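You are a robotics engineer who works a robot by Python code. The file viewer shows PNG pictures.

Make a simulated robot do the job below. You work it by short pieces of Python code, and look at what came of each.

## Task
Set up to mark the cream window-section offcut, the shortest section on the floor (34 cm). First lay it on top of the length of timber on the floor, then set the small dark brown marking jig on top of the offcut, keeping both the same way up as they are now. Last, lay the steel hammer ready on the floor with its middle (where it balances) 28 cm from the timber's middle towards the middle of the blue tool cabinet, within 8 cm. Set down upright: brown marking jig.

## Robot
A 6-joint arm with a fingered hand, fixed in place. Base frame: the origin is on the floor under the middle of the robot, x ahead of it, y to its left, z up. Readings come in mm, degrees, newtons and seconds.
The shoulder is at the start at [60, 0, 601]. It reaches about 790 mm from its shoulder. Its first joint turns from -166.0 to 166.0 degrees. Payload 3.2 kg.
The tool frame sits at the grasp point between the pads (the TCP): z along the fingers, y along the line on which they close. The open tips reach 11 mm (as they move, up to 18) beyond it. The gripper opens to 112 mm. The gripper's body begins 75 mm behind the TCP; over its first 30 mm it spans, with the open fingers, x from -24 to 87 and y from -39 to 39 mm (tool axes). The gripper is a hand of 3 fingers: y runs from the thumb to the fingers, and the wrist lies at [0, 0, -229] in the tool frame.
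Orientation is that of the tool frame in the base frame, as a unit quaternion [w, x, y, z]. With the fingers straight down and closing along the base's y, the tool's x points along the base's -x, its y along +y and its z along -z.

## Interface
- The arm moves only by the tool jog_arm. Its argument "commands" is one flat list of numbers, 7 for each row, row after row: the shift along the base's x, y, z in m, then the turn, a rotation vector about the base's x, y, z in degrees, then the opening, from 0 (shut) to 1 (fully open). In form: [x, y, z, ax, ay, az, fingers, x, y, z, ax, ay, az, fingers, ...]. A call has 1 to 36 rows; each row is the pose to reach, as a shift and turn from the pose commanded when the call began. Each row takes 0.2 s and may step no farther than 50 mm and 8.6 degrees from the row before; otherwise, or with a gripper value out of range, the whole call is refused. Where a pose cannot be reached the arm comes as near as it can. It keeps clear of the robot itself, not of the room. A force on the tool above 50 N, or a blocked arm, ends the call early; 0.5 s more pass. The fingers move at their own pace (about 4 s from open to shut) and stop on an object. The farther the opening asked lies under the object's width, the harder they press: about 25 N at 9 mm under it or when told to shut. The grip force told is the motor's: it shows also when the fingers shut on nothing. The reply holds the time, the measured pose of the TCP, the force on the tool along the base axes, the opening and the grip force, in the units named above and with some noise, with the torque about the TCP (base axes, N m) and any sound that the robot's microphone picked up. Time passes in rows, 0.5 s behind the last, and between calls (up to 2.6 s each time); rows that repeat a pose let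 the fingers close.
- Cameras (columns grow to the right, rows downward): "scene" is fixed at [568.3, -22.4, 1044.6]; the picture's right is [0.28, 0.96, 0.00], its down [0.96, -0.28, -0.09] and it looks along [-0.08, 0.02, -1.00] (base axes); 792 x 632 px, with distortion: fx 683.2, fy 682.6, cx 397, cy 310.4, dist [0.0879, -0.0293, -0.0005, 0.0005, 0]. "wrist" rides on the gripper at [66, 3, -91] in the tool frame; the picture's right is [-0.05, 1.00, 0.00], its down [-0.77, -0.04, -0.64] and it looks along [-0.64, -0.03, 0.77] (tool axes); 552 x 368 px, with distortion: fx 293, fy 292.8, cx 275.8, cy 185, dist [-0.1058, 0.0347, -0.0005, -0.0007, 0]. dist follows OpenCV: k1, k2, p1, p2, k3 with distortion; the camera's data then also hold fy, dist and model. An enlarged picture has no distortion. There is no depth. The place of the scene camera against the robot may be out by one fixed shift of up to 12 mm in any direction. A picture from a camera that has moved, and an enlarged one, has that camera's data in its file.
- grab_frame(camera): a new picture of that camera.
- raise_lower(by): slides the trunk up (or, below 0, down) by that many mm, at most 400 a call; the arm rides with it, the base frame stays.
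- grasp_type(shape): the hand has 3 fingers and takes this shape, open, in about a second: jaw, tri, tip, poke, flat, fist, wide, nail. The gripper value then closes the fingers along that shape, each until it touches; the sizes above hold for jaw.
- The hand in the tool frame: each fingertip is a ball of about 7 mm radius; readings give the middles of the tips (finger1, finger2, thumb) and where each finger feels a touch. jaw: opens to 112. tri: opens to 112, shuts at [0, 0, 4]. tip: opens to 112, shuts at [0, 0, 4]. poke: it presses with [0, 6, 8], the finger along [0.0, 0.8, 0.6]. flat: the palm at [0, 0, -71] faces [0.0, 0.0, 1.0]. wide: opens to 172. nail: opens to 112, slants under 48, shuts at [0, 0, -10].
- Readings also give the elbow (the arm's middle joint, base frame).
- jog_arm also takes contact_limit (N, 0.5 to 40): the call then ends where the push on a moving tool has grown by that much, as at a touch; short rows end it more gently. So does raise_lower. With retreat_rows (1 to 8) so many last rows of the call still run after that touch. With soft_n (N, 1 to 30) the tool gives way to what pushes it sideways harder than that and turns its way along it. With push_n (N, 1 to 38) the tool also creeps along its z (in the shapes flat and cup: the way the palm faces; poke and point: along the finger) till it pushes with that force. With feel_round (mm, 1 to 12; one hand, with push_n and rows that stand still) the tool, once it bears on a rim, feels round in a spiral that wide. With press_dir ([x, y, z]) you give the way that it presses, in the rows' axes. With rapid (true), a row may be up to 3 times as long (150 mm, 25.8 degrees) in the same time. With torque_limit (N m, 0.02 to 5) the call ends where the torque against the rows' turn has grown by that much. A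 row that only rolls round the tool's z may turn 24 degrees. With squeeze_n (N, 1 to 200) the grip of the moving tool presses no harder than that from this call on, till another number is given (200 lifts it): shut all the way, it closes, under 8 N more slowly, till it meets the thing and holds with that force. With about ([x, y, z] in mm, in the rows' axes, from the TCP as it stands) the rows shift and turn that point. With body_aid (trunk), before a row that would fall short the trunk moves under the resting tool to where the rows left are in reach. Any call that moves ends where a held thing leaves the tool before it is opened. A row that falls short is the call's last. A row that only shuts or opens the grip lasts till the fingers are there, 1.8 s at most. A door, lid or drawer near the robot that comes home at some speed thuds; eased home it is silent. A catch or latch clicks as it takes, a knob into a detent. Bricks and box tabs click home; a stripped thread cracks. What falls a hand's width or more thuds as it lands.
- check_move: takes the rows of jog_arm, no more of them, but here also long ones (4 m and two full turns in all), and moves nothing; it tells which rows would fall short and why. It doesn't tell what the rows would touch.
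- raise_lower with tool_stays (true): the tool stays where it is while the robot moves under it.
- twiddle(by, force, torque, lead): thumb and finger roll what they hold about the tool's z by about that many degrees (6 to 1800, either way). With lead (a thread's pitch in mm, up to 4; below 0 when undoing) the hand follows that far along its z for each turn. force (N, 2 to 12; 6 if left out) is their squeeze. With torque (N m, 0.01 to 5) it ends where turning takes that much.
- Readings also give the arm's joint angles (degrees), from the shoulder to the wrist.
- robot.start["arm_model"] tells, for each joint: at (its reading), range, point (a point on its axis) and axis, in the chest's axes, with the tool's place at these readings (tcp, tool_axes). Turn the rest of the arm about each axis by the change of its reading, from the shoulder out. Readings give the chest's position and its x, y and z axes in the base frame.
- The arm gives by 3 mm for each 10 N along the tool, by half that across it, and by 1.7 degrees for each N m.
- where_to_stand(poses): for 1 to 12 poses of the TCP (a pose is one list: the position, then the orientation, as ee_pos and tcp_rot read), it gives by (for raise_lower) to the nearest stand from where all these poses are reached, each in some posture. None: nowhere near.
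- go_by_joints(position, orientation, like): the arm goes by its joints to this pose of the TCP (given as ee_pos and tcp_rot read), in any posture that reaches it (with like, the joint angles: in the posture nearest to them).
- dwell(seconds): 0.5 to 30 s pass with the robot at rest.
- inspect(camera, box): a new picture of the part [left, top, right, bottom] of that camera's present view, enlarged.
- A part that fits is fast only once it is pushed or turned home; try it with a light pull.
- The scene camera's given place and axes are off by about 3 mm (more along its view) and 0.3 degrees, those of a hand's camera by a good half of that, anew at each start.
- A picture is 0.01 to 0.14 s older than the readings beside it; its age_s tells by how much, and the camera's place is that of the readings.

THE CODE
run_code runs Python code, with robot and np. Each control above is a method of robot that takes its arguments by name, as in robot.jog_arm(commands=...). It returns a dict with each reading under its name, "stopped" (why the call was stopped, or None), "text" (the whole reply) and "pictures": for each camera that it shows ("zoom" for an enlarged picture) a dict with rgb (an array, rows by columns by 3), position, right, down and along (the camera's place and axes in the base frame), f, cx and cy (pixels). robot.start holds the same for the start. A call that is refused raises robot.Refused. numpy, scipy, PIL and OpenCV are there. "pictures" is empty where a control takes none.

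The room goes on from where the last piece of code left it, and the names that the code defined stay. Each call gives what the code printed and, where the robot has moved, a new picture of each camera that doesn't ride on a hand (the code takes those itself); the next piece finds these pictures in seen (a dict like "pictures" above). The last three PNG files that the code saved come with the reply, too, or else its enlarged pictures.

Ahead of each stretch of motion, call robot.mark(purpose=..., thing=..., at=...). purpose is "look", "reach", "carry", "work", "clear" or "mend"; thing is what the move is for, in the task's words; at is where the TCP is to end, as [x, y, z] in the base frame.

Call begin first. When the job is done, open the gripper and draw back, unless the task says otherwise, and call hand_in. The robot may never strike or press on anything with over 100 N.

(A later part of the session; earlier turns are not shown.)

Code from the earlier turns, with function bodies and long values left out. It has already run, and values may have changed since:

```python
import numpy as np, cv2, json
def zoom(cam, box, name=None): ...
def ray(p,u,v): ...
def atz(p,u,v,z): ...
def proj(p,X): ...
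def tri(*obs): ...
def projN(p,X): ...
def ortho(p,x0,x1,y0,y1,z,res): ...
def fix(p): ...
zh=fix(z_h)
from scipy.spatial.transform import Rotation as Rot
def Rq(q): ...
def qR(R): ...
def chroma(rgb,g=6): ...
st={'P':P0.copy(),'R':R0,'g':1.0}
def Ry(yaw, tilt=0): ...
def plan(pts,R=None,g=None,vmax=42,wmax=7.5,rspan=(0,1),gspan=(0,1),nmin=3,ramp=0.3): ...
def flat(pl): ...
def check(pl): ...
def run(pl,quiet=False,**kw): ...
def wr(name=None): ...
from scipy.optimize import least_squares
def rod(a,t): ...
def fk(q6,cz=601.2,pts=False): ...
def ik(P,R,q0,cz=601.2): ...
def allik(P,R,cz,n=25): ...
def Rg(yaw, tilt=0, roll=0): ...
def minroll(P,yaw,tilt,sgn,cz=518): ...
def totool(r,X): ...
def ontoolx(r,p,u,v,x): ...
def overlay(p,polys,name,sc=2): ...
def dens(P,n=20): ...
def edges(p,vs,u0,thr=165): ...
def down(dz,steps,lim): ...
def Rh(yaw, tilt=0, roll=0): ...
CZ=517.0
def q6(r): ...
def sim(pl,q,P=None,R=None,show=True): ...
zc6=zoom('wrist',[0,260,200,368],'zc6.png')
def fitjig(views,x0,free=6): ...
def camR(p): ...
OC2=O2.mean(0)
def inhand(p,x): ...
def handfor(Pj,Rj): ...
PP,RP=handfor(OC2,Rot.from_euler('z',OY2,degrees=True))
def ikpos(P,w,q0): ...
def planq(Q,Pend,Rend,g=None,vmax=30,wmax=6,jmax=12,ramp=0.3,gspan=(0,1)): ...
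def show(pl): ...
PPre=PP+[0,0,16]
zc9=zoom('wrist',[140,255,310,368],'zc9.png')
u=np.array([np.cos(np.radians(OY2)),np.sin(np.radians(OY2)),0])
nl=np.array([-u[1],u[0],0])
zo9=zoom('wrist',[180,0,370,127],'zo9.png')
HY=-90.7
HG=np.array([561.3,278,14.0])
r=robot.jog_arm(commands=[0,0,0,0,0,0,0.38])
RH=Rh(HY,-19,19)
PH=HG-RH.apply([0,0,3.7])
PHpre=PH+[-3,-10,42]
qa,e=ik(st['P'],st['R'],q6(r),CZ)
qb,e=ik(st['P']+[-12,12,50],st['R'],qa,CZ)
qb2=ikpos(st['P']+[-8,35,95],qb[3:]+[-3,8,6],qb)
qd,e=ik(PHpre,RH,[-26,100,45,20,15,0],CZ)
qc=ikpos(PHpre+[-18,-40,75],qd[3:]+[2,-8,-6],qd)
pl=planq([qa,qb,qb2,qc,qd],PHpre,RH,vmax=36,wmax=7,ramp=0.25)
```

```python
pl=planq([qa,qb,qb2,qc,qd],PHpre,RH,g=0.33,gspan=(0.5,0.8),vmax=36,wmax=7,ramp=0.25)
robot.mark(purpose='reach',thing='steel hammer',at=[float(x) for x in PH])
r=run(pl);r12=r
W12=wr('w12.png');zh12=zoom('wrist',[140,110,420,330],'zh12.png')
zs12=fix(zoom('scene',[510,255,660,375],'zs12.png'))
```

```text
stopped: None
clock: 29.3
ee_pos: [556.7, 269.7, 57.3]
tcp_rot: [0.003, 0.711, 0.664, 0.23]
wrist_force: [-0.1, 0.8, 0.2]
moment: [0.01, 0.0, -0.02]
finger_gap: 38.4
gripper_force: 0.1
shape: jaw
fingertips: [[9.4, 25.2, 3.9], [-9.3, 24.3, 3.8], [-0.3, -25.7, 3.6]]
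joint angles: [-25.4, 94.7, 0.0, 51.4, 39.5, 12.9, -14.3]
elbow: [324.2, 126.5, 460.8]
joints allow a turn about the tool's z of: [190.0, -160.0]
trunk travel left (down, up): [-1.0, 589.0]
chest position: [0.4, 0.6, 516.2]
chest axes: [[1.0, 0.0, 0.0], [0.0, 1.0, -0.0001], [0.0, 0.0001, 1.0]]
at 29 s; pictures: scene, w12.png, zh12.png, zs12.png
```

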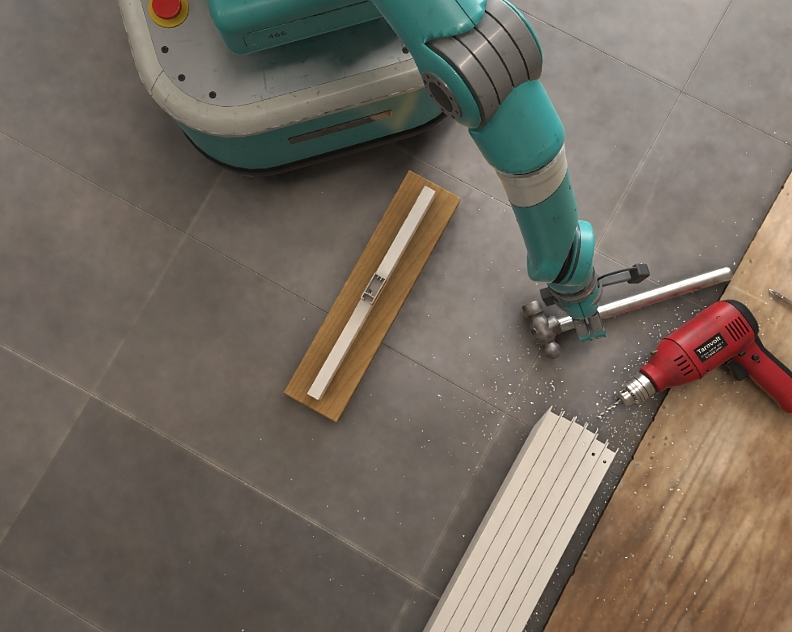

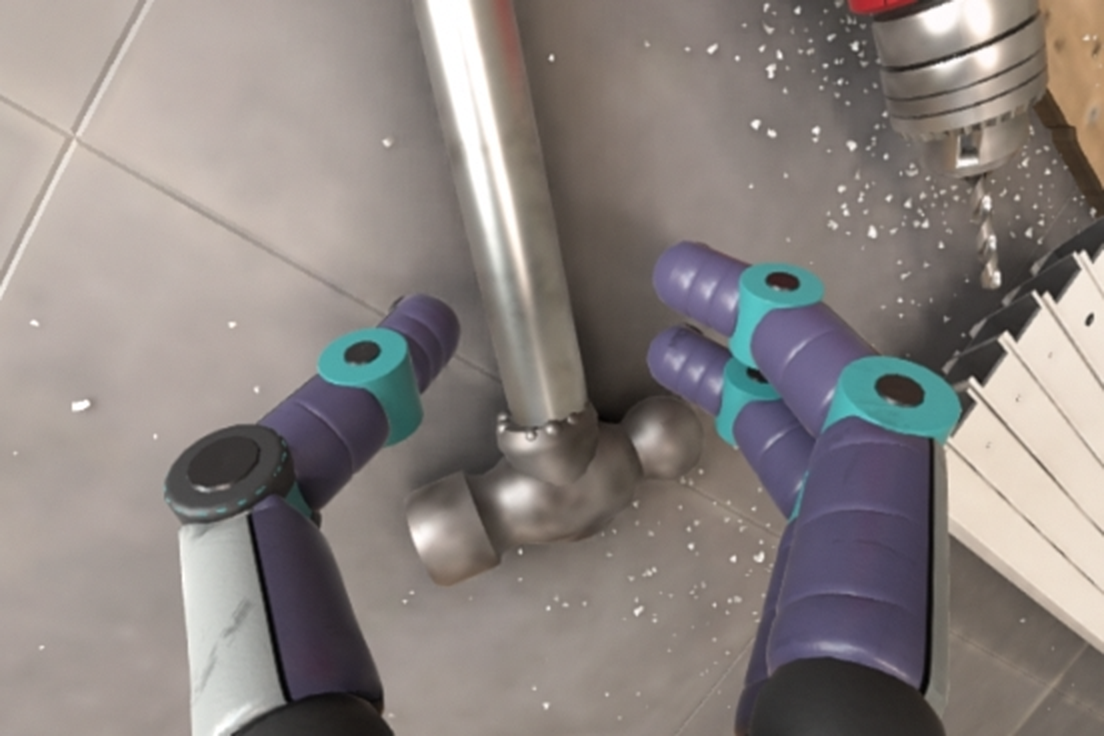

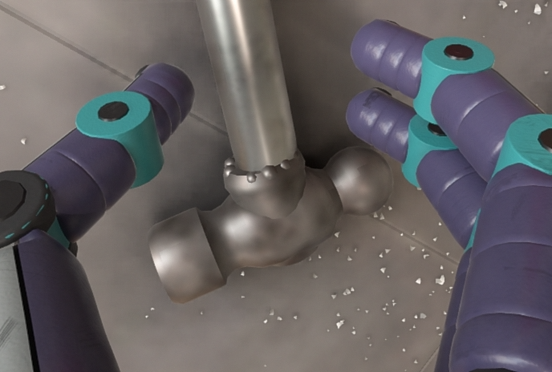

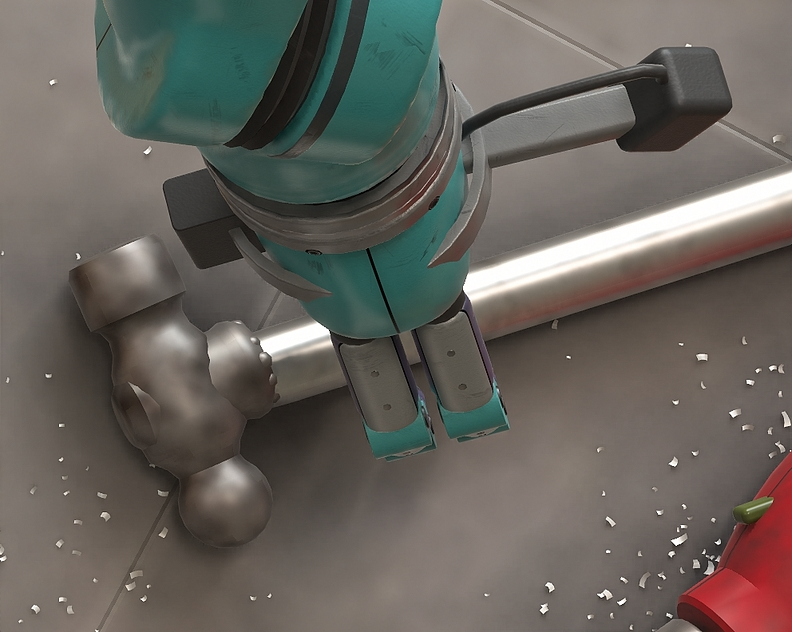

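```python
def fitcyl(obs):
    def f(x):
        A=np.array([x[0],240,x[1]]);B=np.array([x[2],500,x[3]]);a=(B-A)/np.linalg.norm(B-A);res=[]
        for p,uu,vv in obs:
            o,d=ray(p,uu,vv);n=np.cross(a,d);n/=np.linalg.norm(n);res.append(abs((o-A)@n)-x[4])
        return res
    o=least_squares(f,[562,14,558,11,10.7]);return o.x,o.fun
print(fitcyl([(W12,206,0),(W12,256,0),(zh12,196,0),(zh12,271,0),(zh12,233,155),(zh12,296,150),(zs12,262,331),(zs12,282,405),(zs12,785,165),(zs12,791,246)]))
print('cross',atz(W12,37,68,0),atz(zh,285,78,0),'chip',atz(W12,275,28.5,0),atz(zs12,555,324,0),atz(W12,193.5,70.5,0),atz(zh,299,224,0))
print('ball',tri((zs12,225,501),(zh12,359,180)))
print('cam',totool(r12,W12['position']),st['P'],fk(q6(r12),CZ)[0])
for gap in (32,18):
    print(PH+RH.apply([[10,gap/2+7,4],[-10,gap/2+7,4],[0,-gap/2-7.5,3.3]]))
```

```text
(array([562.91,  11.97, 556.76,  14.71,  11.25]), array([ 0.24, -0.15,  0.03,  0.52,  0.07, -0.2 , -0.36, -0.28,  0.02,
        0.11]))
cross [467.18 325.47   0.  ] [467.41 327.42   0.  ] chip [583.6  325.09   0.  ] [573.48 325.6    0.  ] [536.87 311.11   0.  ] [537.02 312.51   0.  ]
ball (array([595.4 , 214.34,  17.84]), [0.03, 0.03])
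cam [ 66.02   3.1  -93.27] [557.08 266.88  59.31] [556.62 269.01  56.68]
[[583.23 284.84  24.07]
 [583.   265.93  17.56]
 [538.98 280.64   7.12]]
[[576.62 285.67  21.91]
 [576.39 266.76  15.4 ]
 [545.59 279.82   9.28]]
at 29 s; pictures: none, as the robot has not moved
```

```python
PH2=PH+[0.8,-2,0.6]
pl=plan([PH2],g=0.28,vmax=10,gspan=(0,0.6),ramp=0.35)
r=run(pl,contact_limit=3);r13=r
Rm=Rq(r['tcp_rot']);print(np.array(r['ee_pos'])+Rm.apply(r['fingertips']))
W13=wr('w13.png')
```

```text
stopped: stopped in row 7: the force on the tool changed by as much as was asked; the commanded pose now lies on the row's line, as far along as the tool got
clock: 31.9
ee_pos: [560.3, 275.6, 20.4]
tcp_rot: [0.003, 0.711, 0.664, 0.23]
wrist_force: [-0.7, -0.4, 1.2]
moment: [0.02, 0.05, 0.02]
finger_gap: 31.1
gripper_force: 0.1
shape: jaw
fingertips: [[9.9, 22.5, 4.9], [-10.6, 21.5, 5.7], [0.4, -22.8, 3.9]]
touch: [-, -, [-4.6, -25.3, 12.7]]
joint angles: [-26.0, 107.6, 0.0, 30.5, 19.4, 20.5, 3.0]
elbow: [303.6, 119.1, 395.2]
joints allow a turn about the tool's z of: [170.0, -170.0]
trunk travel left (down, up): [-1.0, 589.0]
chest position: [0.4, 0.6, 516.2]
chest axes: [[1.0, 0.0, 0.0001], [0.0, 1.0, -0.0001], [-0.0001, 0.0001, 1.0]]
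stopped in row 7: the force on the tool changed by as much as was asked; the commanded pose now lies on the row's line, as far along as the tool got
[[583.27 283.8   26.19]
 [582.35 264.76  18.54]
 [540.09 279.84   9.98]]
at 32 s; pictures: scene, w13.png
```

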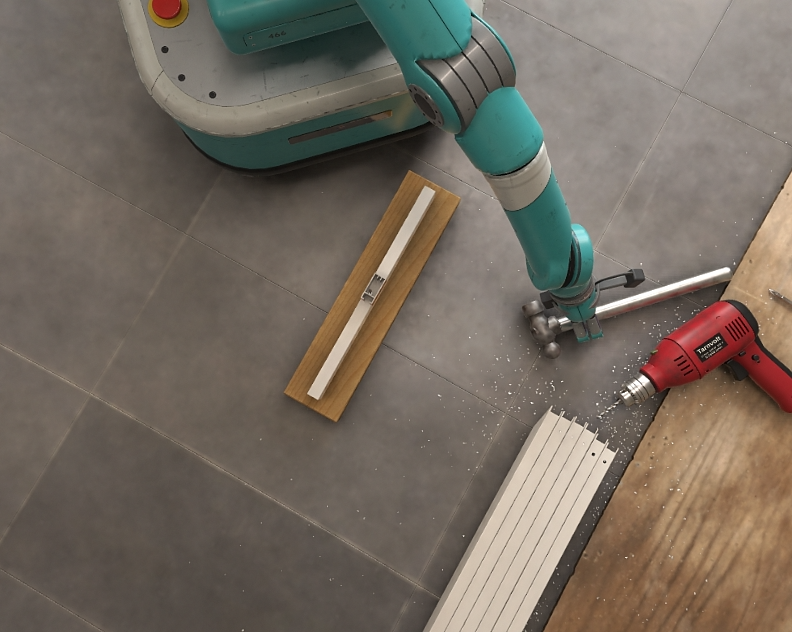

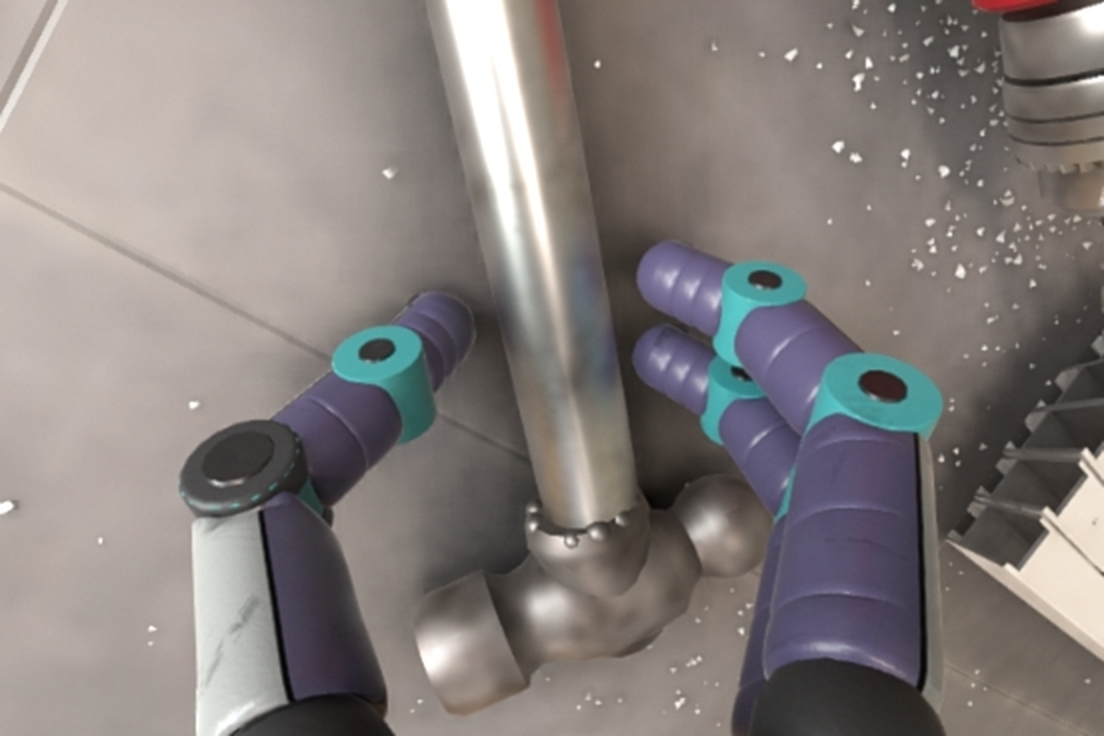

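```python
xx,ff=fitcyl([(W13,213.5,0),(W13,279,0),(W13,269.5,248),(W13,318,243),(W12,206,0),(W12,256,0),(zh12,196,0),(zh12,271,0),(zh12,233,155),(zh12,296,150),(zs12,262,331),(zs12,282,405),(zs12,785,165),(zs12,791,246)]);print(xx,ff)
st['P']=np.array([PH2[0]-0.1,PH2[1]-0.4,19.8]);st['R']=RH
d=np.array([0.3,0,-1.8])
pl=dict(rows=[list(d/2000)+[0,0,0,0.22],list(d/1000)+[0,0,0,0.17],list(d/1000)+[0,0,0,0.0]],P=st['P']+d,R=RH,g=0.0)
r=run(pl,squeeze_n=200);r14=r
Rm=Rq(r['tcp_rot']);print(np.array(r['ee_pos'])+Rm.apply(r['fingertips']))
W14=wr('w14.png')
```

```text
[562.89  11.47 556.83  13.9   11.32] [ 0.14 -0.12  0.4  -0.01  0.1  -0.06 -0.12  0.61 -0.08 -0.11 -0.44 -0.32
 -0.01  0.02]
stopped: None
clock: 33.1
ee_pos: [560.4, 276.2, 20.4]
tcp_rot: [0.003, 0.71, 0.665, 0.231]
wrist_force: [-4.5, -0.5, 3.9]
moment: [0.02, 0.02, 0.05]
finger_gap: 23.0
gripper_force: 24.7
shape: jaw
fingertips: [[9.5, 13.2, 2.7], [-10.4, 17.5, 3.6], [0.2, -15.3, 0.2]]
touch: [[9.3, 9.0, 3.2], [-9.7, 12.5, 2.6], [0.1, -11.1, 3.2]]
joint angles: [-26.0, 108.3, 0.0, 29.0, 18.4, 21.2, 3.6]
elbow: [302.9, 116.5, 393.6]
joints allow a turn about the tool's z of: [170.0, -170.0]
trunk travel left (down, up): [-1.0, 589.0]
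chest position: [0.2, 0.6, 516.2]
chest axes: [[1.0, 0.0002, 0.0003], [-0.0002, 1.0, 0.0], [-0.0003, 0.0, 1.0]]
[[573.83 284.48  25.18]
 [578.01 265.44  19.27]
 [546.04 278.21  15.52]]
at 33 s; pictures: scene, w14.png
```

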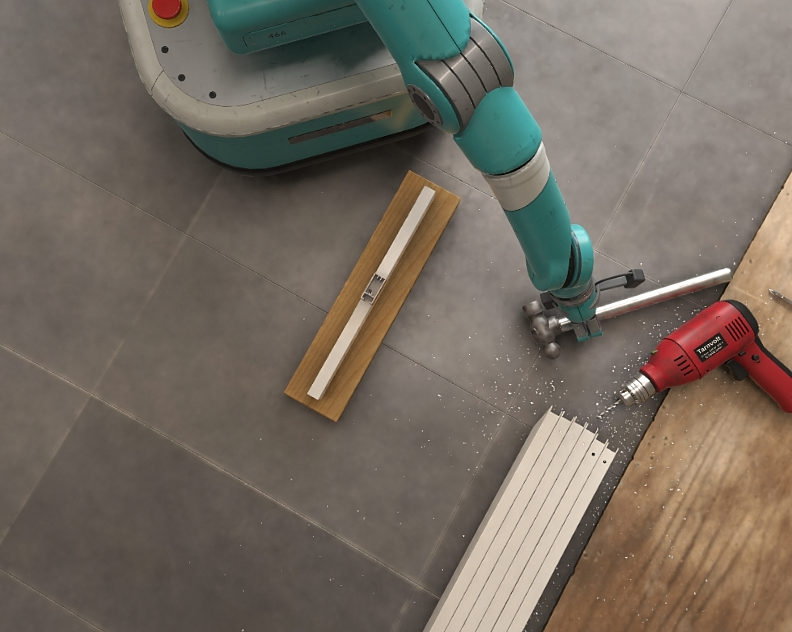

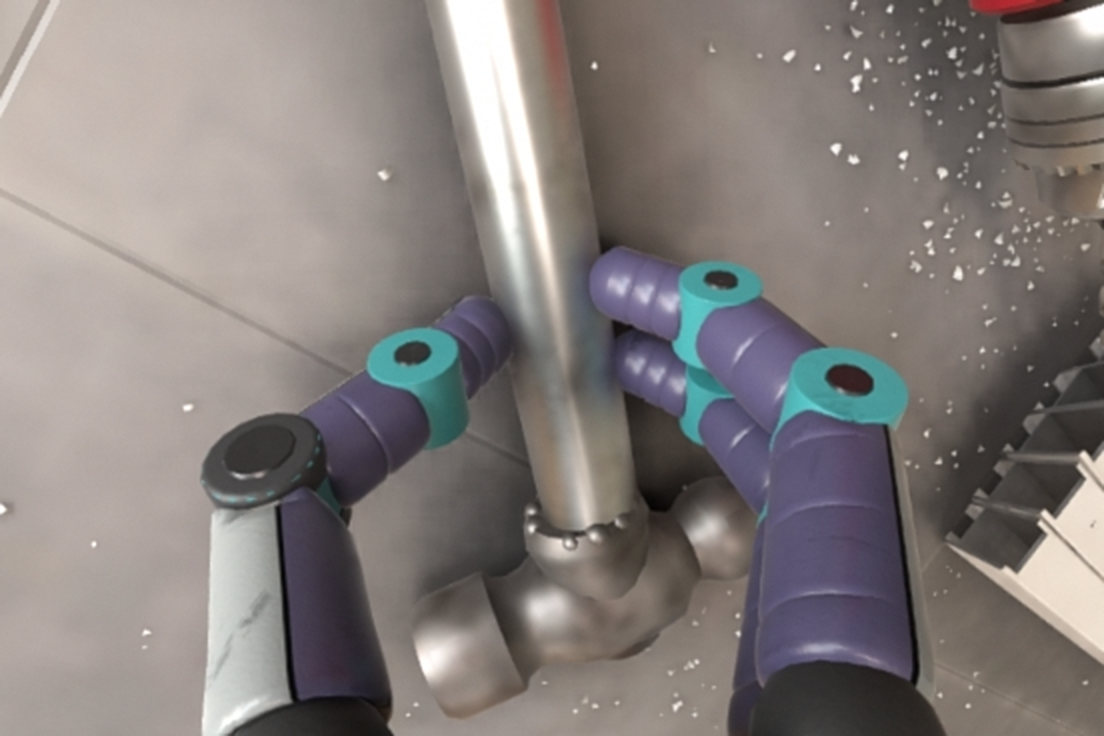

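```python
robot.mark(purpose='carry',thing='steel hammer',at=[582,-266,19])
pl=plan([st['P']+[-1,-0.5,14]],vmax=6)
r=run(pl);r15=r
W15=wr('w15.png')
zs15=fix(zoom('scene',[505,230,760,420],'zs15.png'))
```

```text
stopped: stopped in row 4: the held thing left the tool; the commanded pose is now the measured one
clock: 34.5
ee_pos: [559.7, 275.3, 32.4]
tcp_rot: [0.004, 0.711, 0.664, 0.232]
wrist_force: [0.3, -0.6, 1.9]
moment: [-0.03, -0.03, 0.07]
finger_gap: 11.4
gripper_force: 5.7
shape: jaw
fingertips: [[9.6, 3.7, 0.1], [-9.4, 4.9, 0.7], [-0.5, -1.4, -3.6]]
touch: [-, [-9.7, 3.0, 3.8], -]
joint angles: [-26.0, 102.3, 0.0, 39.5, 26.5, 16.5, -2.4]
elbow: [311.8, 122.9, 421.6]
joints allow a turn about the tool's z of: [170.0, -170.0]
trunk travel left (down, up): [-1.0, 589.0]
chest position: [0.3, 0.6, 516.2]
chest axes: [[1.0, 0.0, 0.0002], [0.0, 1.0, 0.0], [-0.0002, 0.0, 1.0]]
stopped in row 4: the held thing left the tool; the commanded pose is now the measured one
at 35 s; pictures: scene, w15.png, zs15.png
```

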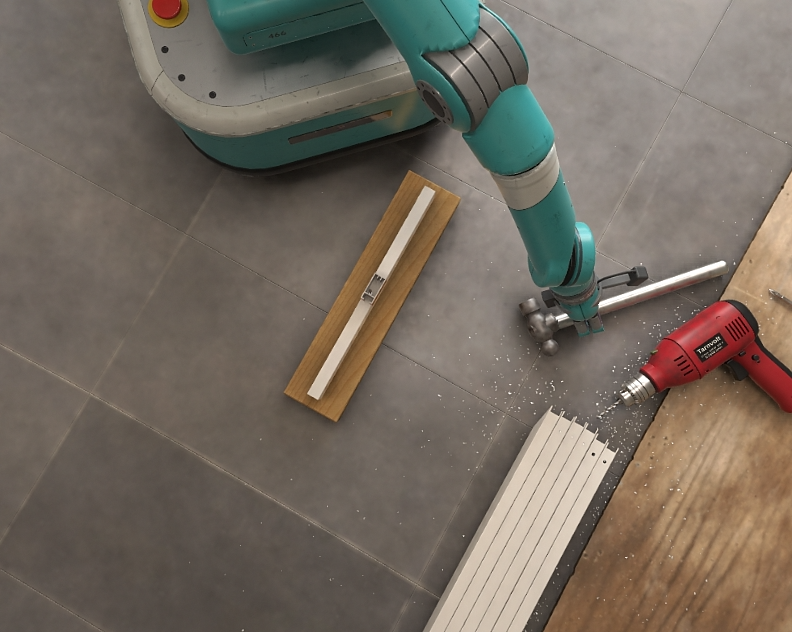

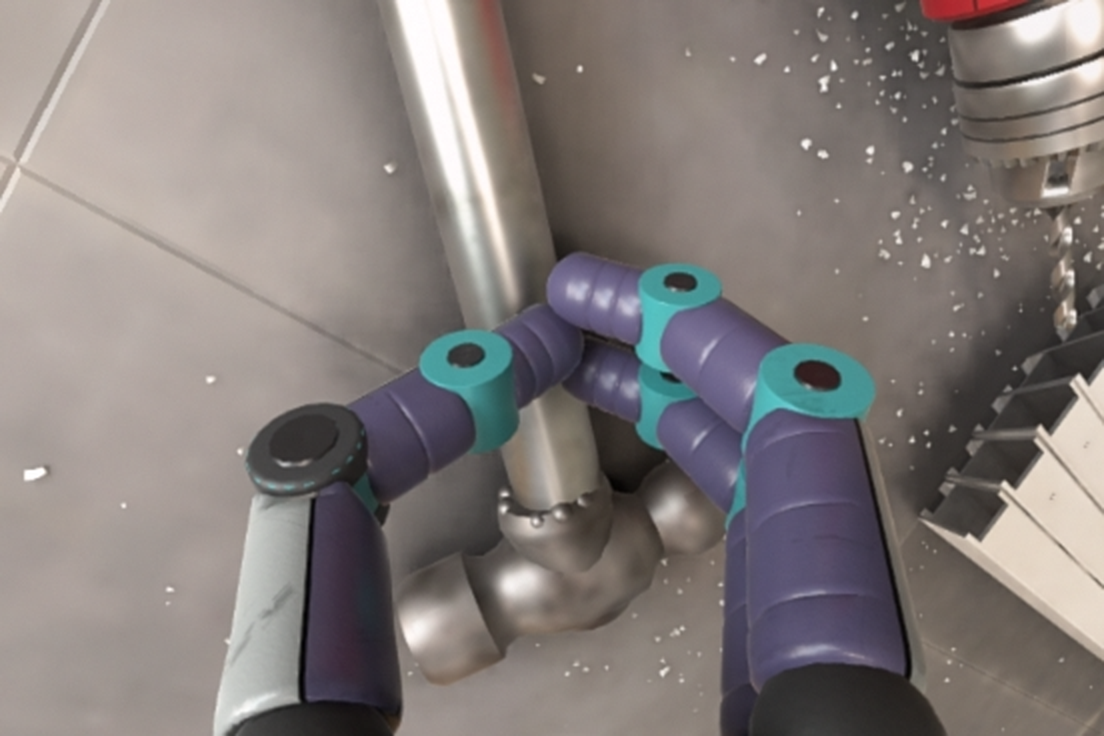

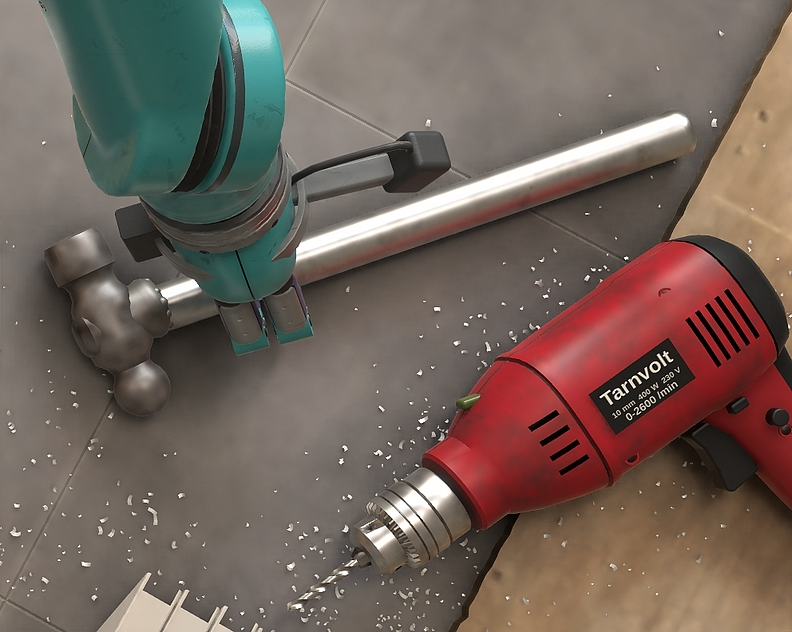

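```python
A=atz(zs15,168,305,14);B=atz(zs15,694,131,11.5);print(A,B,np.degrees(np.arctan2(*(A-B)[1::-1])),'head',atz(zs15,105,320,15))
HY2=float(np.degrees(np.arctan2(*(A-B)[1::-1])))
hx=np.interp(274,[A[1],B[1]],[A[0],B[0]]);print(hx)
def zfloor(R,gap):
    h=gap/2+9.8
    pts=np.array([[sx*5,-h,12.7] for sx in(-1,1)]+[[sx*15,h,12.7] for sx in (-1,1)])
    return -R.apply(pts)[:,2].min()
print(zfloor(RH,31),zfloor(Rh(HY2,-8,0),26))
for x in (480,470,465,460,450):
    R=Rh(HY2,-8,0);print(x,ik(np.array([x,274,zfloor(R,26)]),R,q6(r15),CZ))
# placing reach, handle pointing outward
for az in (-27,-30):
  for tilt in (18,21,24,27):
    for rad in range(590,520,-4):
        R=Rh(az-180,-tilt,0);P=np.array([60+rad*np.cos(np.radians(az)),rad*np.sin(np.radians(az)),zfloor(R,22)])
        q,e=ik(P,R,[-az,110,22,0,25,60],CZ)
        if e<0.1 and q[2]>18: print(az,tilt,rad,P,q);break
```

```text
[556.95 236.97  14.  ] [546.85 503.53  11.5 ] -87.83079658898139 head [555.51 206.04  15.  ]
555.5467879263882
20.76982672055805 14.664000987418929
480 (array([-29.9 , 108.05,  24.59,  -3.33,  51.36,   7.08]), np.float64(6.920196425531516e-13))
470 (array([-30.5 , 103.35,  35.55,   0.09,  43.99,   8.01]), np.float64(4.329303752270219e-12))
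465 (array([-30.81, 101.82,  39.3 ,   1.4 ,  41.39,   8.3 ]), np.float64(1.8579534303218773e-13))
460 (array([-31.12, 100.53,  42.55,   2.62,  39.09,   8.52]), np.float64(2.0886243684942413e-11))
450 (array([-31.77,  98.39,  48.11,   4.91,  35.09,   8.8 ]), np.float64(4.522191773995778e-13))
-27 18 554 [ 553.62 -251.51   16.71] [ 26.99 110.34  21.28  -9.03  35.22  80.99]
-27 21 562 [ 560.75 -255.14   17.23] [ 26.99 109.48  24.13  -7.48  29.4   82.54]
-27 24 570 [ 567.87 -258.77   17.7 ] [ 26.99 109.49  25.23  -6.24  24.62  83.79]
-27 27 578 [ 575.   -262.41   18.13] [ 26.99 110.14  25.04  -5.21  20.6   84.83]
-30 18 554 [ 539.78 -277.     16.71] [ 29.99 110.34  21.28  -9.03  35.22  80.99]
-30 21 562 [ 546.71 -281.     17.23] [ 29.99 109.48  24.13  -7.48  29.4   82.54]
-30 24 570 [ 553.63 -285.     17.7 ] [ 29.99 109.49  25.23  -6.24  24.62  83.79]
-30 27 578 [ 560.56 -289.     18.13] [ 29.99 110.14  25.04  -5.21  20.6   84.83]
at 35 s; pictures: none, as the robot has not moved
```

```python
robot.mark(purpose='mend',thing='steel hammer',at=[470,274,15])
RH2=Rh(HY2,-19,19)
Pa=np.array([554.6,273.5,35.0]);Pb=np.array([554.4,273.0,22.6])
rv=(RH2*st['R'].inv()).as_rotvec(degrees=True)
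rows=[]
for a in (0.15,0.35,0.55,0.75,0.9,1.0):
    P=st['P']+(Pa-st['P'])*[a,a,min(1,2.5*a)];rows.append(list((P-st['P'])/1000)+list(rv*a)+[0.28])
for a in (0.2,0.55,0.85,1.0):
    P=Pa+(Pb-Pa)*a;rows.append(list((P-st['P'])/1000)+list(rv)+[0.28])
r=run(dict(rows=rows,P=Pb,R=RH2,g=0.28))
W16=wr('w16.png')
```

```text
stopped: None
clock: 37.9
ee_pos: [559.4, 275.5, 38.5]
tcp_rot: [-0.009, 0.695, 0.681, 0.231]
wrist_force: [2.1, 2.2, 38.6]
moment: [0.01, 0.69, -0.05]
finger_gap: 29.5
gripper_force: 0.1
shape: jaw
fingertips: [[10.2, 22.2, 4.0], [-10.3, 22.3, 4.6], [0.2, -17.8, 0.5]]
touch: [-, -, [-3.5, -21.6, 5.6]]
joint angles: [-25.0, 102.2, 0.0, 38.5, 28.9, 19.8, -9.4]
elbow: [314.0, 117.8, 423.9]
joints allow a turn about the tool's z of: [180.0, -160.0]
trunk travel left (down, up): [-1.0, 589.0]
chest position: [-1.2, -0.1, 519.3]
chest axes: [[1.0, 0.0006, 0.0032], [-0.0006, 1.0, 0.0015], [-0.0032, -0.0015, 1.0]]
at 38 s; pictures: scene, w16.png
```

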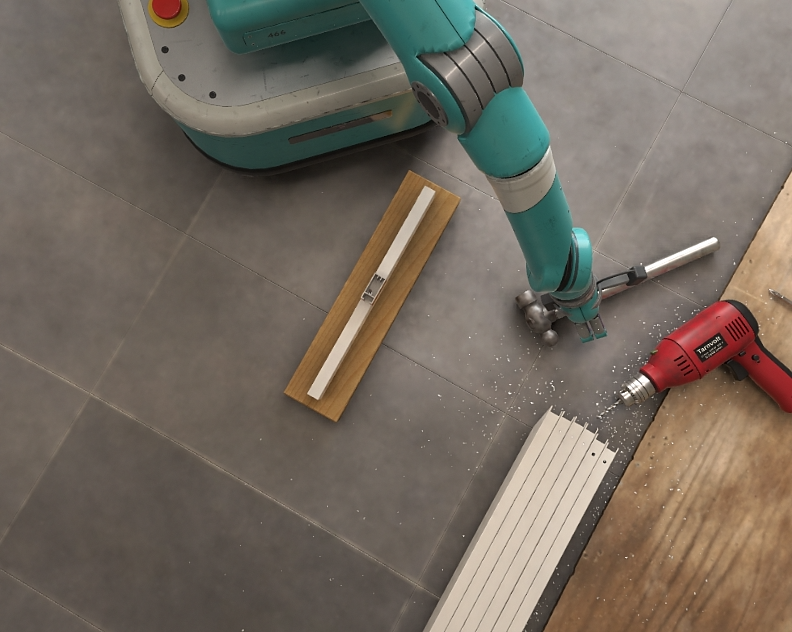

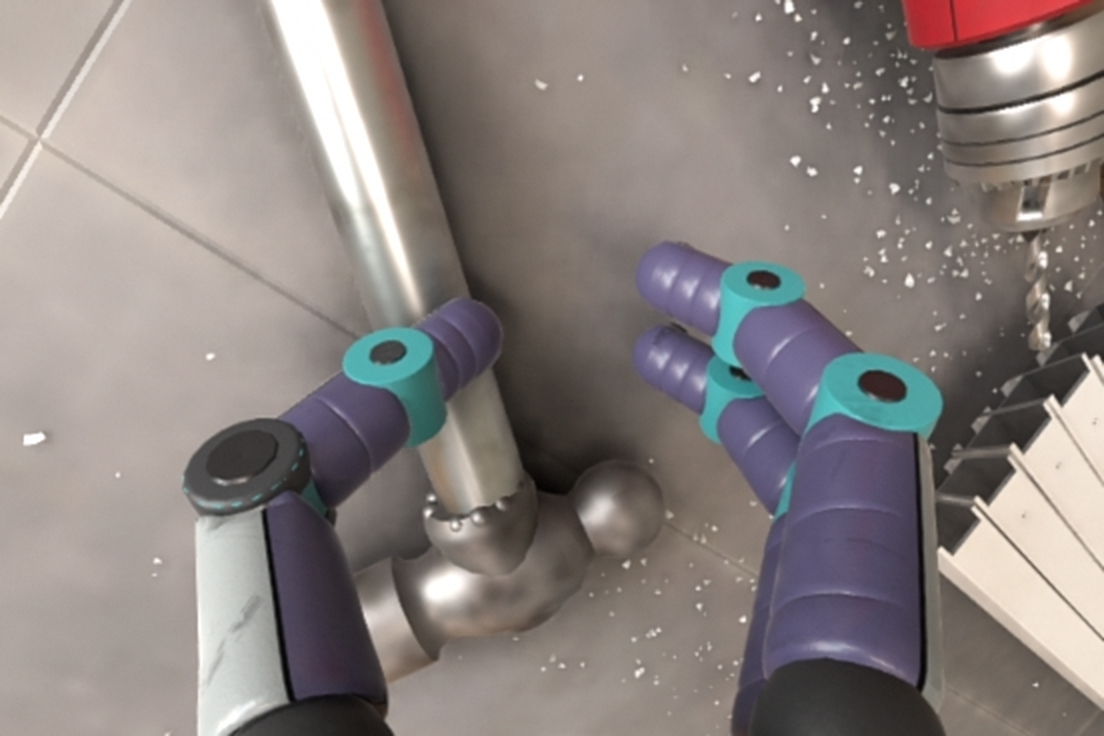

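```python
zs16=fix(zoom('scene',[495,200,750,390],'zs16.png'))
Sn=fix(seen['scene'])
A=atz(Sn,558,313,14);B=atz(Sn,717,243,11.5);print(A,B)
HY3=float(np.degrees(np.arctan2(*(A-B)[1::-1])));hx=np.interp(268,[A[1],B[1]],[A[0],B[0]]);print(HY3,hx)
for tilt,roll in [(-12,15),(-12,17),(-14,15),(-15,16),(-16,14),(-16,16),(-18,16)]:
    R=Rh(HY3,tilt,roll);print(tilt,roll,zfloor(R,32),ik(np.array([hx-1,267,zfloor(R,32)+1]),R,q6(r15),CZ))
RH3=Rh(HY3,-16,17)
Pc=np.array([hx-1.5,266,54.])
pl=plan([st['P']+[0,0,34],Pc],RH3,g=0.31,vmax=10,rspan=(0.55,1.0),gspan=(0.6,1))
r=run(pl);r17=r
W17=wr('w17.png')
zs17=fix(zoom('scene',[495,200,750,390],'zs17.png'))
```

```text
[544.75 240.99  14.  ] [508.96 499.44  11.5 ]
-82.11535750821155 541.0071925150743
-12 15 19.570358710550604 (array([-26.52, 105.32,  32.13,   7.27,  29.11,   0.48]), np.float64(3.7097300053093323e-13))
-12 17 20.297583109929086 (array([-26.87, 103.01,  38.14,  10.43,  22.59,   0.78]), np.float64(2.2086036893758228e-13))
-14 15 19.59165762679529 (array([-25.66, 104.92,  33.56,  13.43,  27.97,  -4.96]), np.float64(3.1131683413719064e-13))
-15 16 19.95526765859476 (array([-25.41, 103.66,  37.11,  19.16,  24.44,  -8.81]), np.float64(1.5595044803028133e-13))
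-16 14 19.223376337225176 (array([-24.64, 106.13,  31.1 ,  16.77,  30.79,  -9.65]), np.float64(3.0958531063362635e-13))
-16 16 19.949250698286644 (array([-24.98, 103.62,  37.52,  22.6 ,  24.28, -12.12]), np.float64(9.94453587320315e-12))
-18 16 19.918990256480885 (array([-24.12, 103.65,  38.12,  29.27,  24.35, -18.74]), np.float64(2.925430779886317e-13))
stopped: None
clock: 39.6
ee_pos: [538.9, 265.5, 54.6]
tcp_rot: [-0.007, 0.658, 0.726, 0.2]
wrist_force: [0.2, 0.5, -0.1]
moment: [0.0, 0.0, 0.0]
finger_gap: 32.4
gripper_force: 0.1
shape: jaw
fingertips: [[10.2, 21.4, 3.6], [-9.6, 20.3, 3.7], [-0.4, -25.6, 3.0]]
joint angles: [-25.2, 93.7, 0.0, 53.1, 33.9, 17.6, -20.4]
elbow: [325.9, 125.3, 464.4]
joints allow a turn about the tool's z of: [190.0, -150.0]
trunk travel left (down, up): [-1.0, 589.0]
chest position: [-1.1, 0.9, 518.3]
chest axes: [[1.0, 0.0002, 0.0], [-0.0002, 1.0, -0.0001], [0.0, 0.0001, 1.0]]
at 40 s; pictures: scene, zs16.png, w17.png, zs17.png
```

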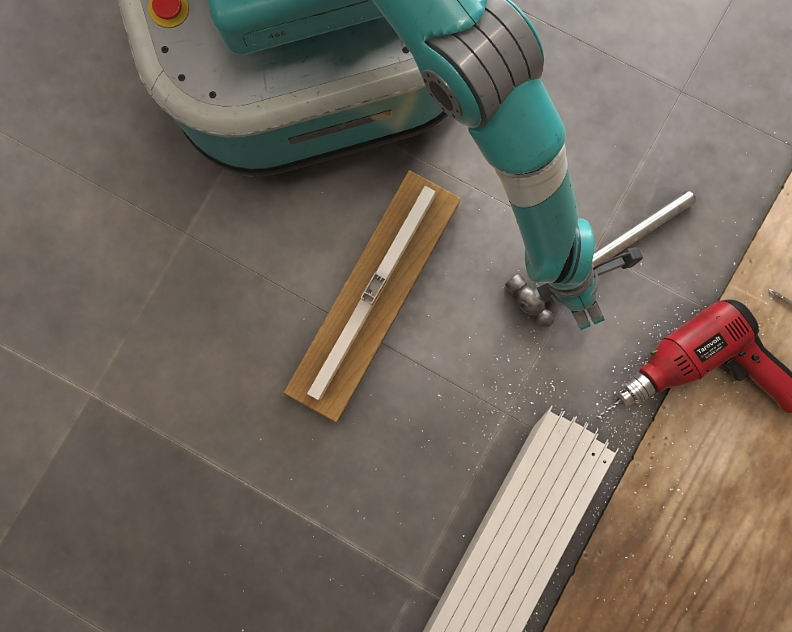

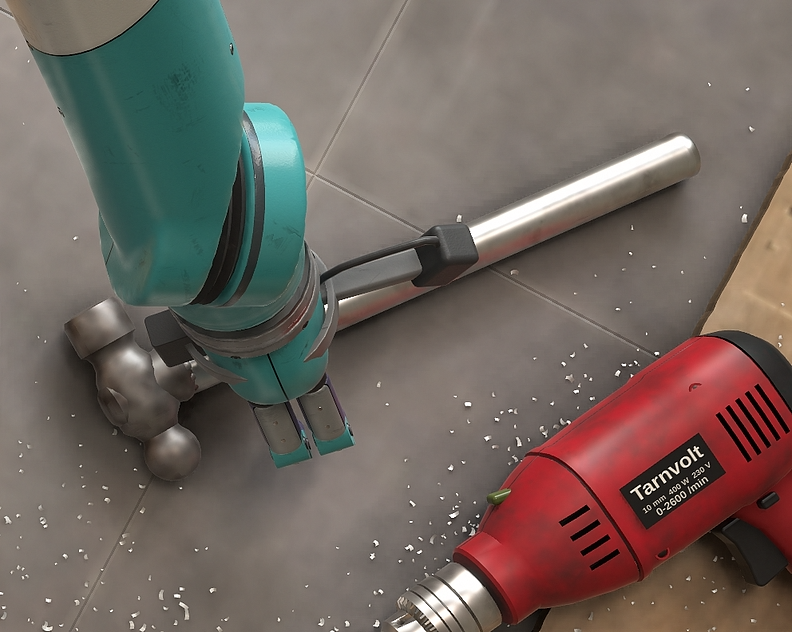

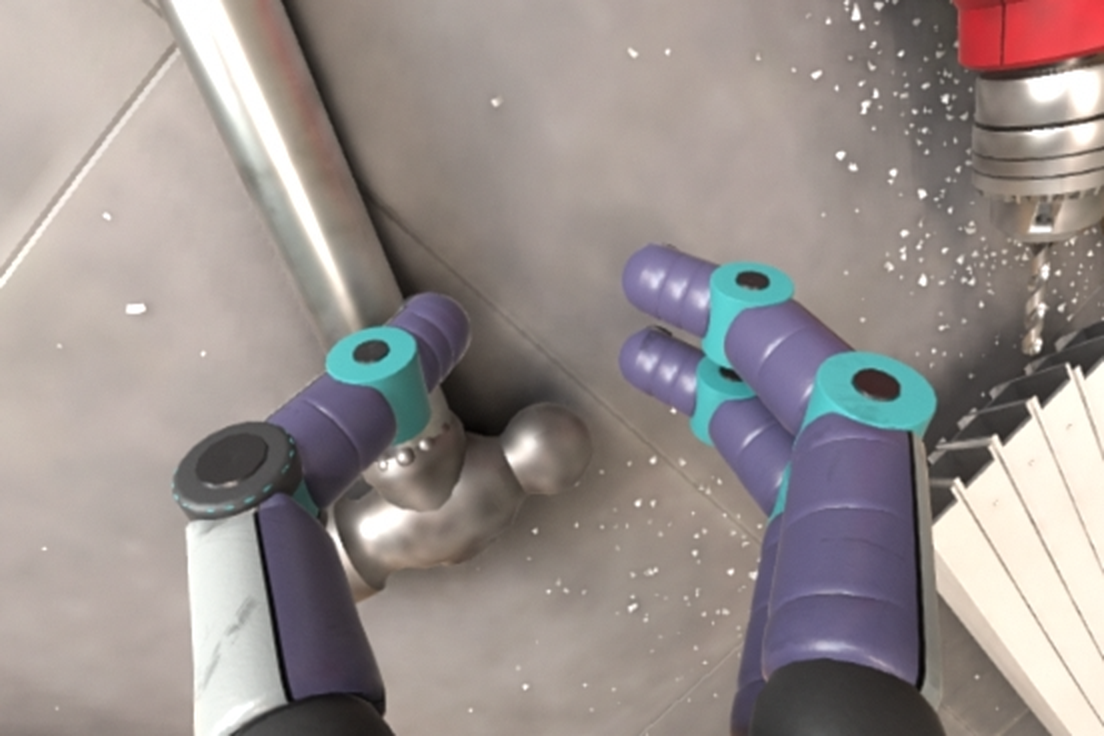

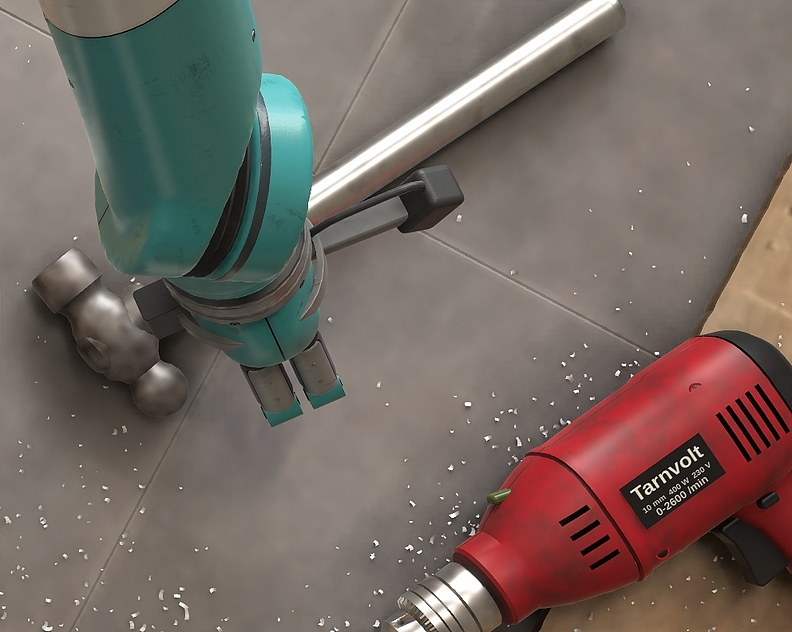

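```python
W18=wr('w18.png')
zs18=fix(zoom('scene',[480,170,720,362],'zs18.png'))
zw18=zoom('wrist',[120,150,330,310],'zw18.png')
print(W18['position'],W17['position'])
print(tri((zs17,159,389),(W17,273,224)))
print(tri((zs16,173,453),(W16,309,254)))
print(tri((zs15,142,388),(W15,346,254)))
```

```text
[508.  302.  158.2] [508.  302.  158.2]
(array([546.3 , 219.27,  17.38]), [0.39, 0.39])
(array([577.1 , 216.37,  18.94]), [0.28, 0.28])
(array([591.1 , 212.27,  20.47]), [0.3, 0.3])
at 40 s; pictures: w18.png, zs18.png, zw18.png
```

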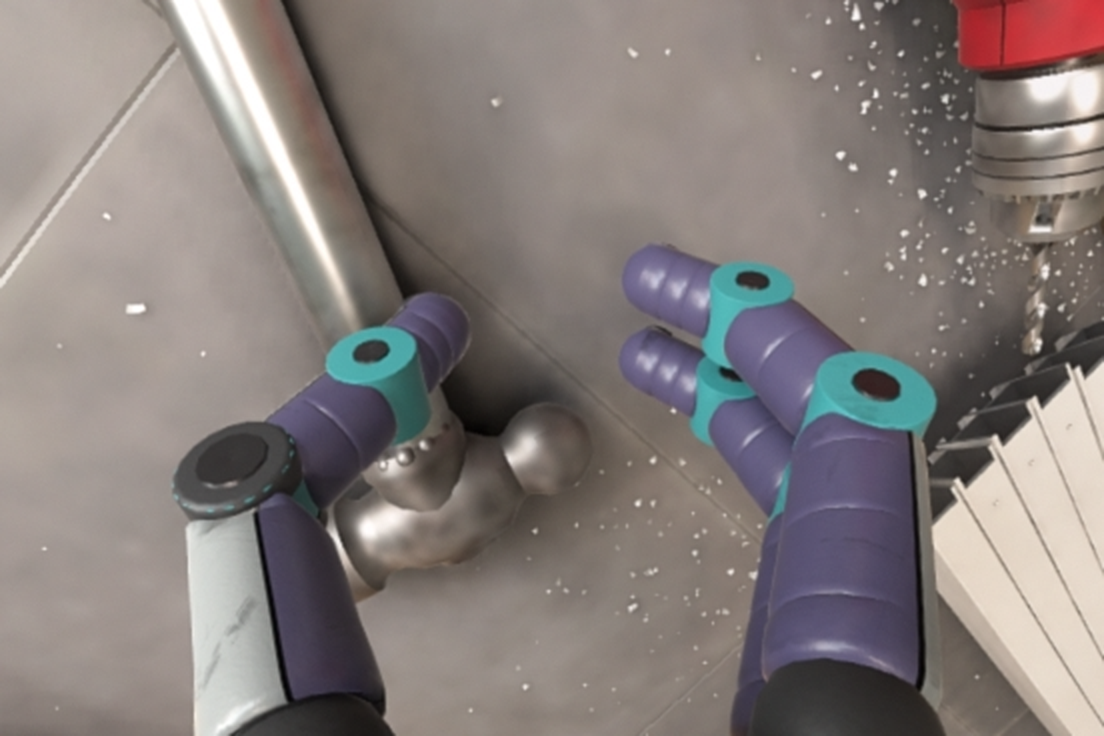

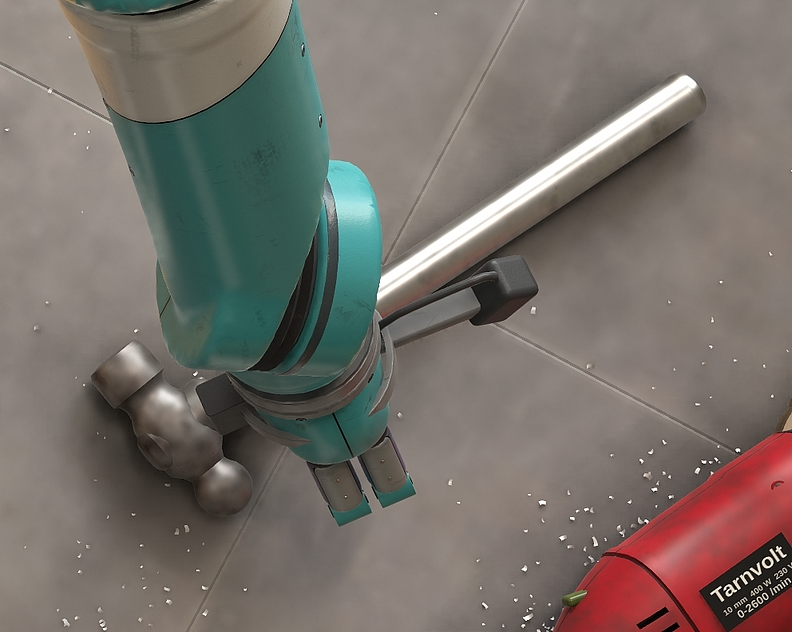

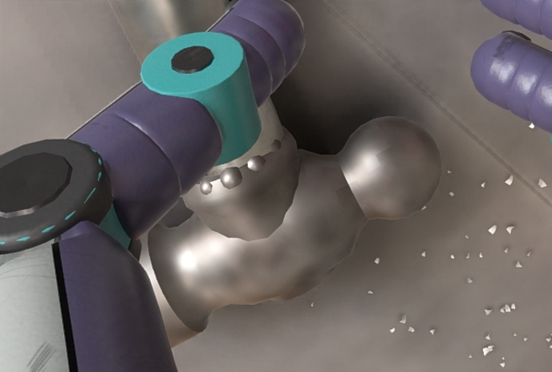

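```python
Hc=atz(zs18,178,432,15);E=atz(zs18,701,90,11.5);M=(atz(zs18,400,257,13)+atz(zs18,425,297,13))/2
a=(E-M);a[2]=0;a/=np.linalg.norm(a);HY4=float(np.degrees(np.arctan2(-a[1],-a[0])))
print(Hc,M,E,HY4,np.cross(a,Hc-M)[2],np.linalg.norm(E-Hc))
Hc=M+a*((Hc-M)@a)
print(fitcyl([(W18,79,0),(W18,142,0),(W18,161,167),(W18,200,145),(zs18,400,257),(zs18,425,297),(zs18,660,85),(zs18,690,123)]))
for sgr in (55,62):
  G=Hc+a*sgr;print('G',G,np.hypot(G[0]-60,G[1]))
  for tilt in (-4,-6,-8,-10):
    for roll in np.arange(0,14,1.):
        R=Rh(HY4,tilt,roll);P=G-R.apply([0,0,3.7]);P[2]=zfloor(R,24)
        q,e=ik(P,R,q6(r15),CZ+1)
        if e<0.1 and q[2]>15:
            print(tilt,roll,P,q,(P+R.apply([[10,17,4],[-10,17,4],[0,-17,3.3]]))[:,2]);break
```

```text
[516.83 207.75  15.  ] [477.89 333.4   13.  ] [430.91 489.76  11.5 ] -73.27834832054509 -1.1492085823776108 294.82513681852595
(array([500.6 , -25.96, 441.14, 138.92,  11.27]), array([ -2.  ,  -0.19,   1.49,   2.06,   0.67,  -1.86,  10.09, -10.25]))
G [499.91 260.09  13.  ] 511.045708603919
-4 5.0 [499.67 259.75  14.87] [-29.33 109.93  20.38  -9.47  51.27  -3.47] [13.07 11.67 10.11]
-6 5.0 [499.71 259.63  14.99] [-28.4  108.45  23.82  -5.49  48.69  -5.97] [13.55 11.46 10.25]
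-8 5.0 [499.75 259.51  15.11] [-27.47 107.67  25.83  -1.69  47.18  -8.95] [14.02 11.24 10.38]
-10 4.0 [499.85 259.41  14.84] [-26.45 111.81  16.96  -1.57  53.94 -12.6 ] [13.82 10.34 10.43]
G [497.89 266.8   13.  ] 512.7690056568805
-4 6.0 [497.6  266.44  15.22] [-30.24 107.58  25.64  -8.33  46.6   -1.21] [13.72 12.33 10.18]
-6 5.0 [497.7  266.34  14.99] [-29.21 110.13  20.08  -6.55  51.02  -5.39] [13.55 11.46 10.25]
-8 5.0 [497.73 266.21  15.11] [-28.28 108.82  23.22  -2.55  48.74  -8.11] [14.02 11.24 10.38]
-10 5.0 [497.77 266.09  15.2 ] [-27.36 108.18  24.98   1.21  47.5  -11.2 ] [14.47 11.   10.5 ]
at 40 s; pictures: none, as the robot has not moved
```

```python
G=Hc+a*55;RG=Rh(HY4,-6.5,5);PG=G-RG.apply([0,0,3.7]);PG[2]=zfloor(RG,26);print(PG)
robot.mark(purpose='mend',thing='steel hammer',at=[float(x) for x in PG])
pl=plan([[PG[0]-2,PG[1]-0.5,60],[PG[0],PG[1]-0.5,40]],RG,g=0.34,vmax=14,wmax=4,gspan=(0,0.3),rspan=(0,0.85))
r=run(pl);r19=r
W19=wr('w19.png')
zs19=fix(zoom('scene',[480,170,720,362],'zs19.png'))
```

```text
[499.72 259.6   15.11]
stopped: None
clock: 41.6
ee_pos: [499.8, 258.7, 41.7]
tcp_rot: [-0.02, 0.598, 0.798, 0.068]
wrist_force: [-0.5, 0.0, 1.2]
moment: [-0.05, 0.0, -0.01]
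finger_gap: 37.5
gripper_force: 0.0
shape: jaw
fingertips: [[10.3, 25.7, 4.2], [-9.7, 26.7, 4.0], [-0.6, -26.2, 2.7]]
joint angles: [-28.1, 98.1, 0.0, 40.9, -1.3, 40.9, -6.1]
elbow: [314.5, 139.0, 444.5]
joints allow a turn about the tool's z of: [180.0, -160.0]
trunk travel left (down, up): [-1.0, 589.0]
chest position: [-1.0, 1.0, 518.3]
chest axes: [[1.0, 0.0, 0.0], [0.0, 1.0, -0.0001], [0.0, 0.0001, 1.0]]
at 42 s; pictures: scene, w19.png, zs19.png
```

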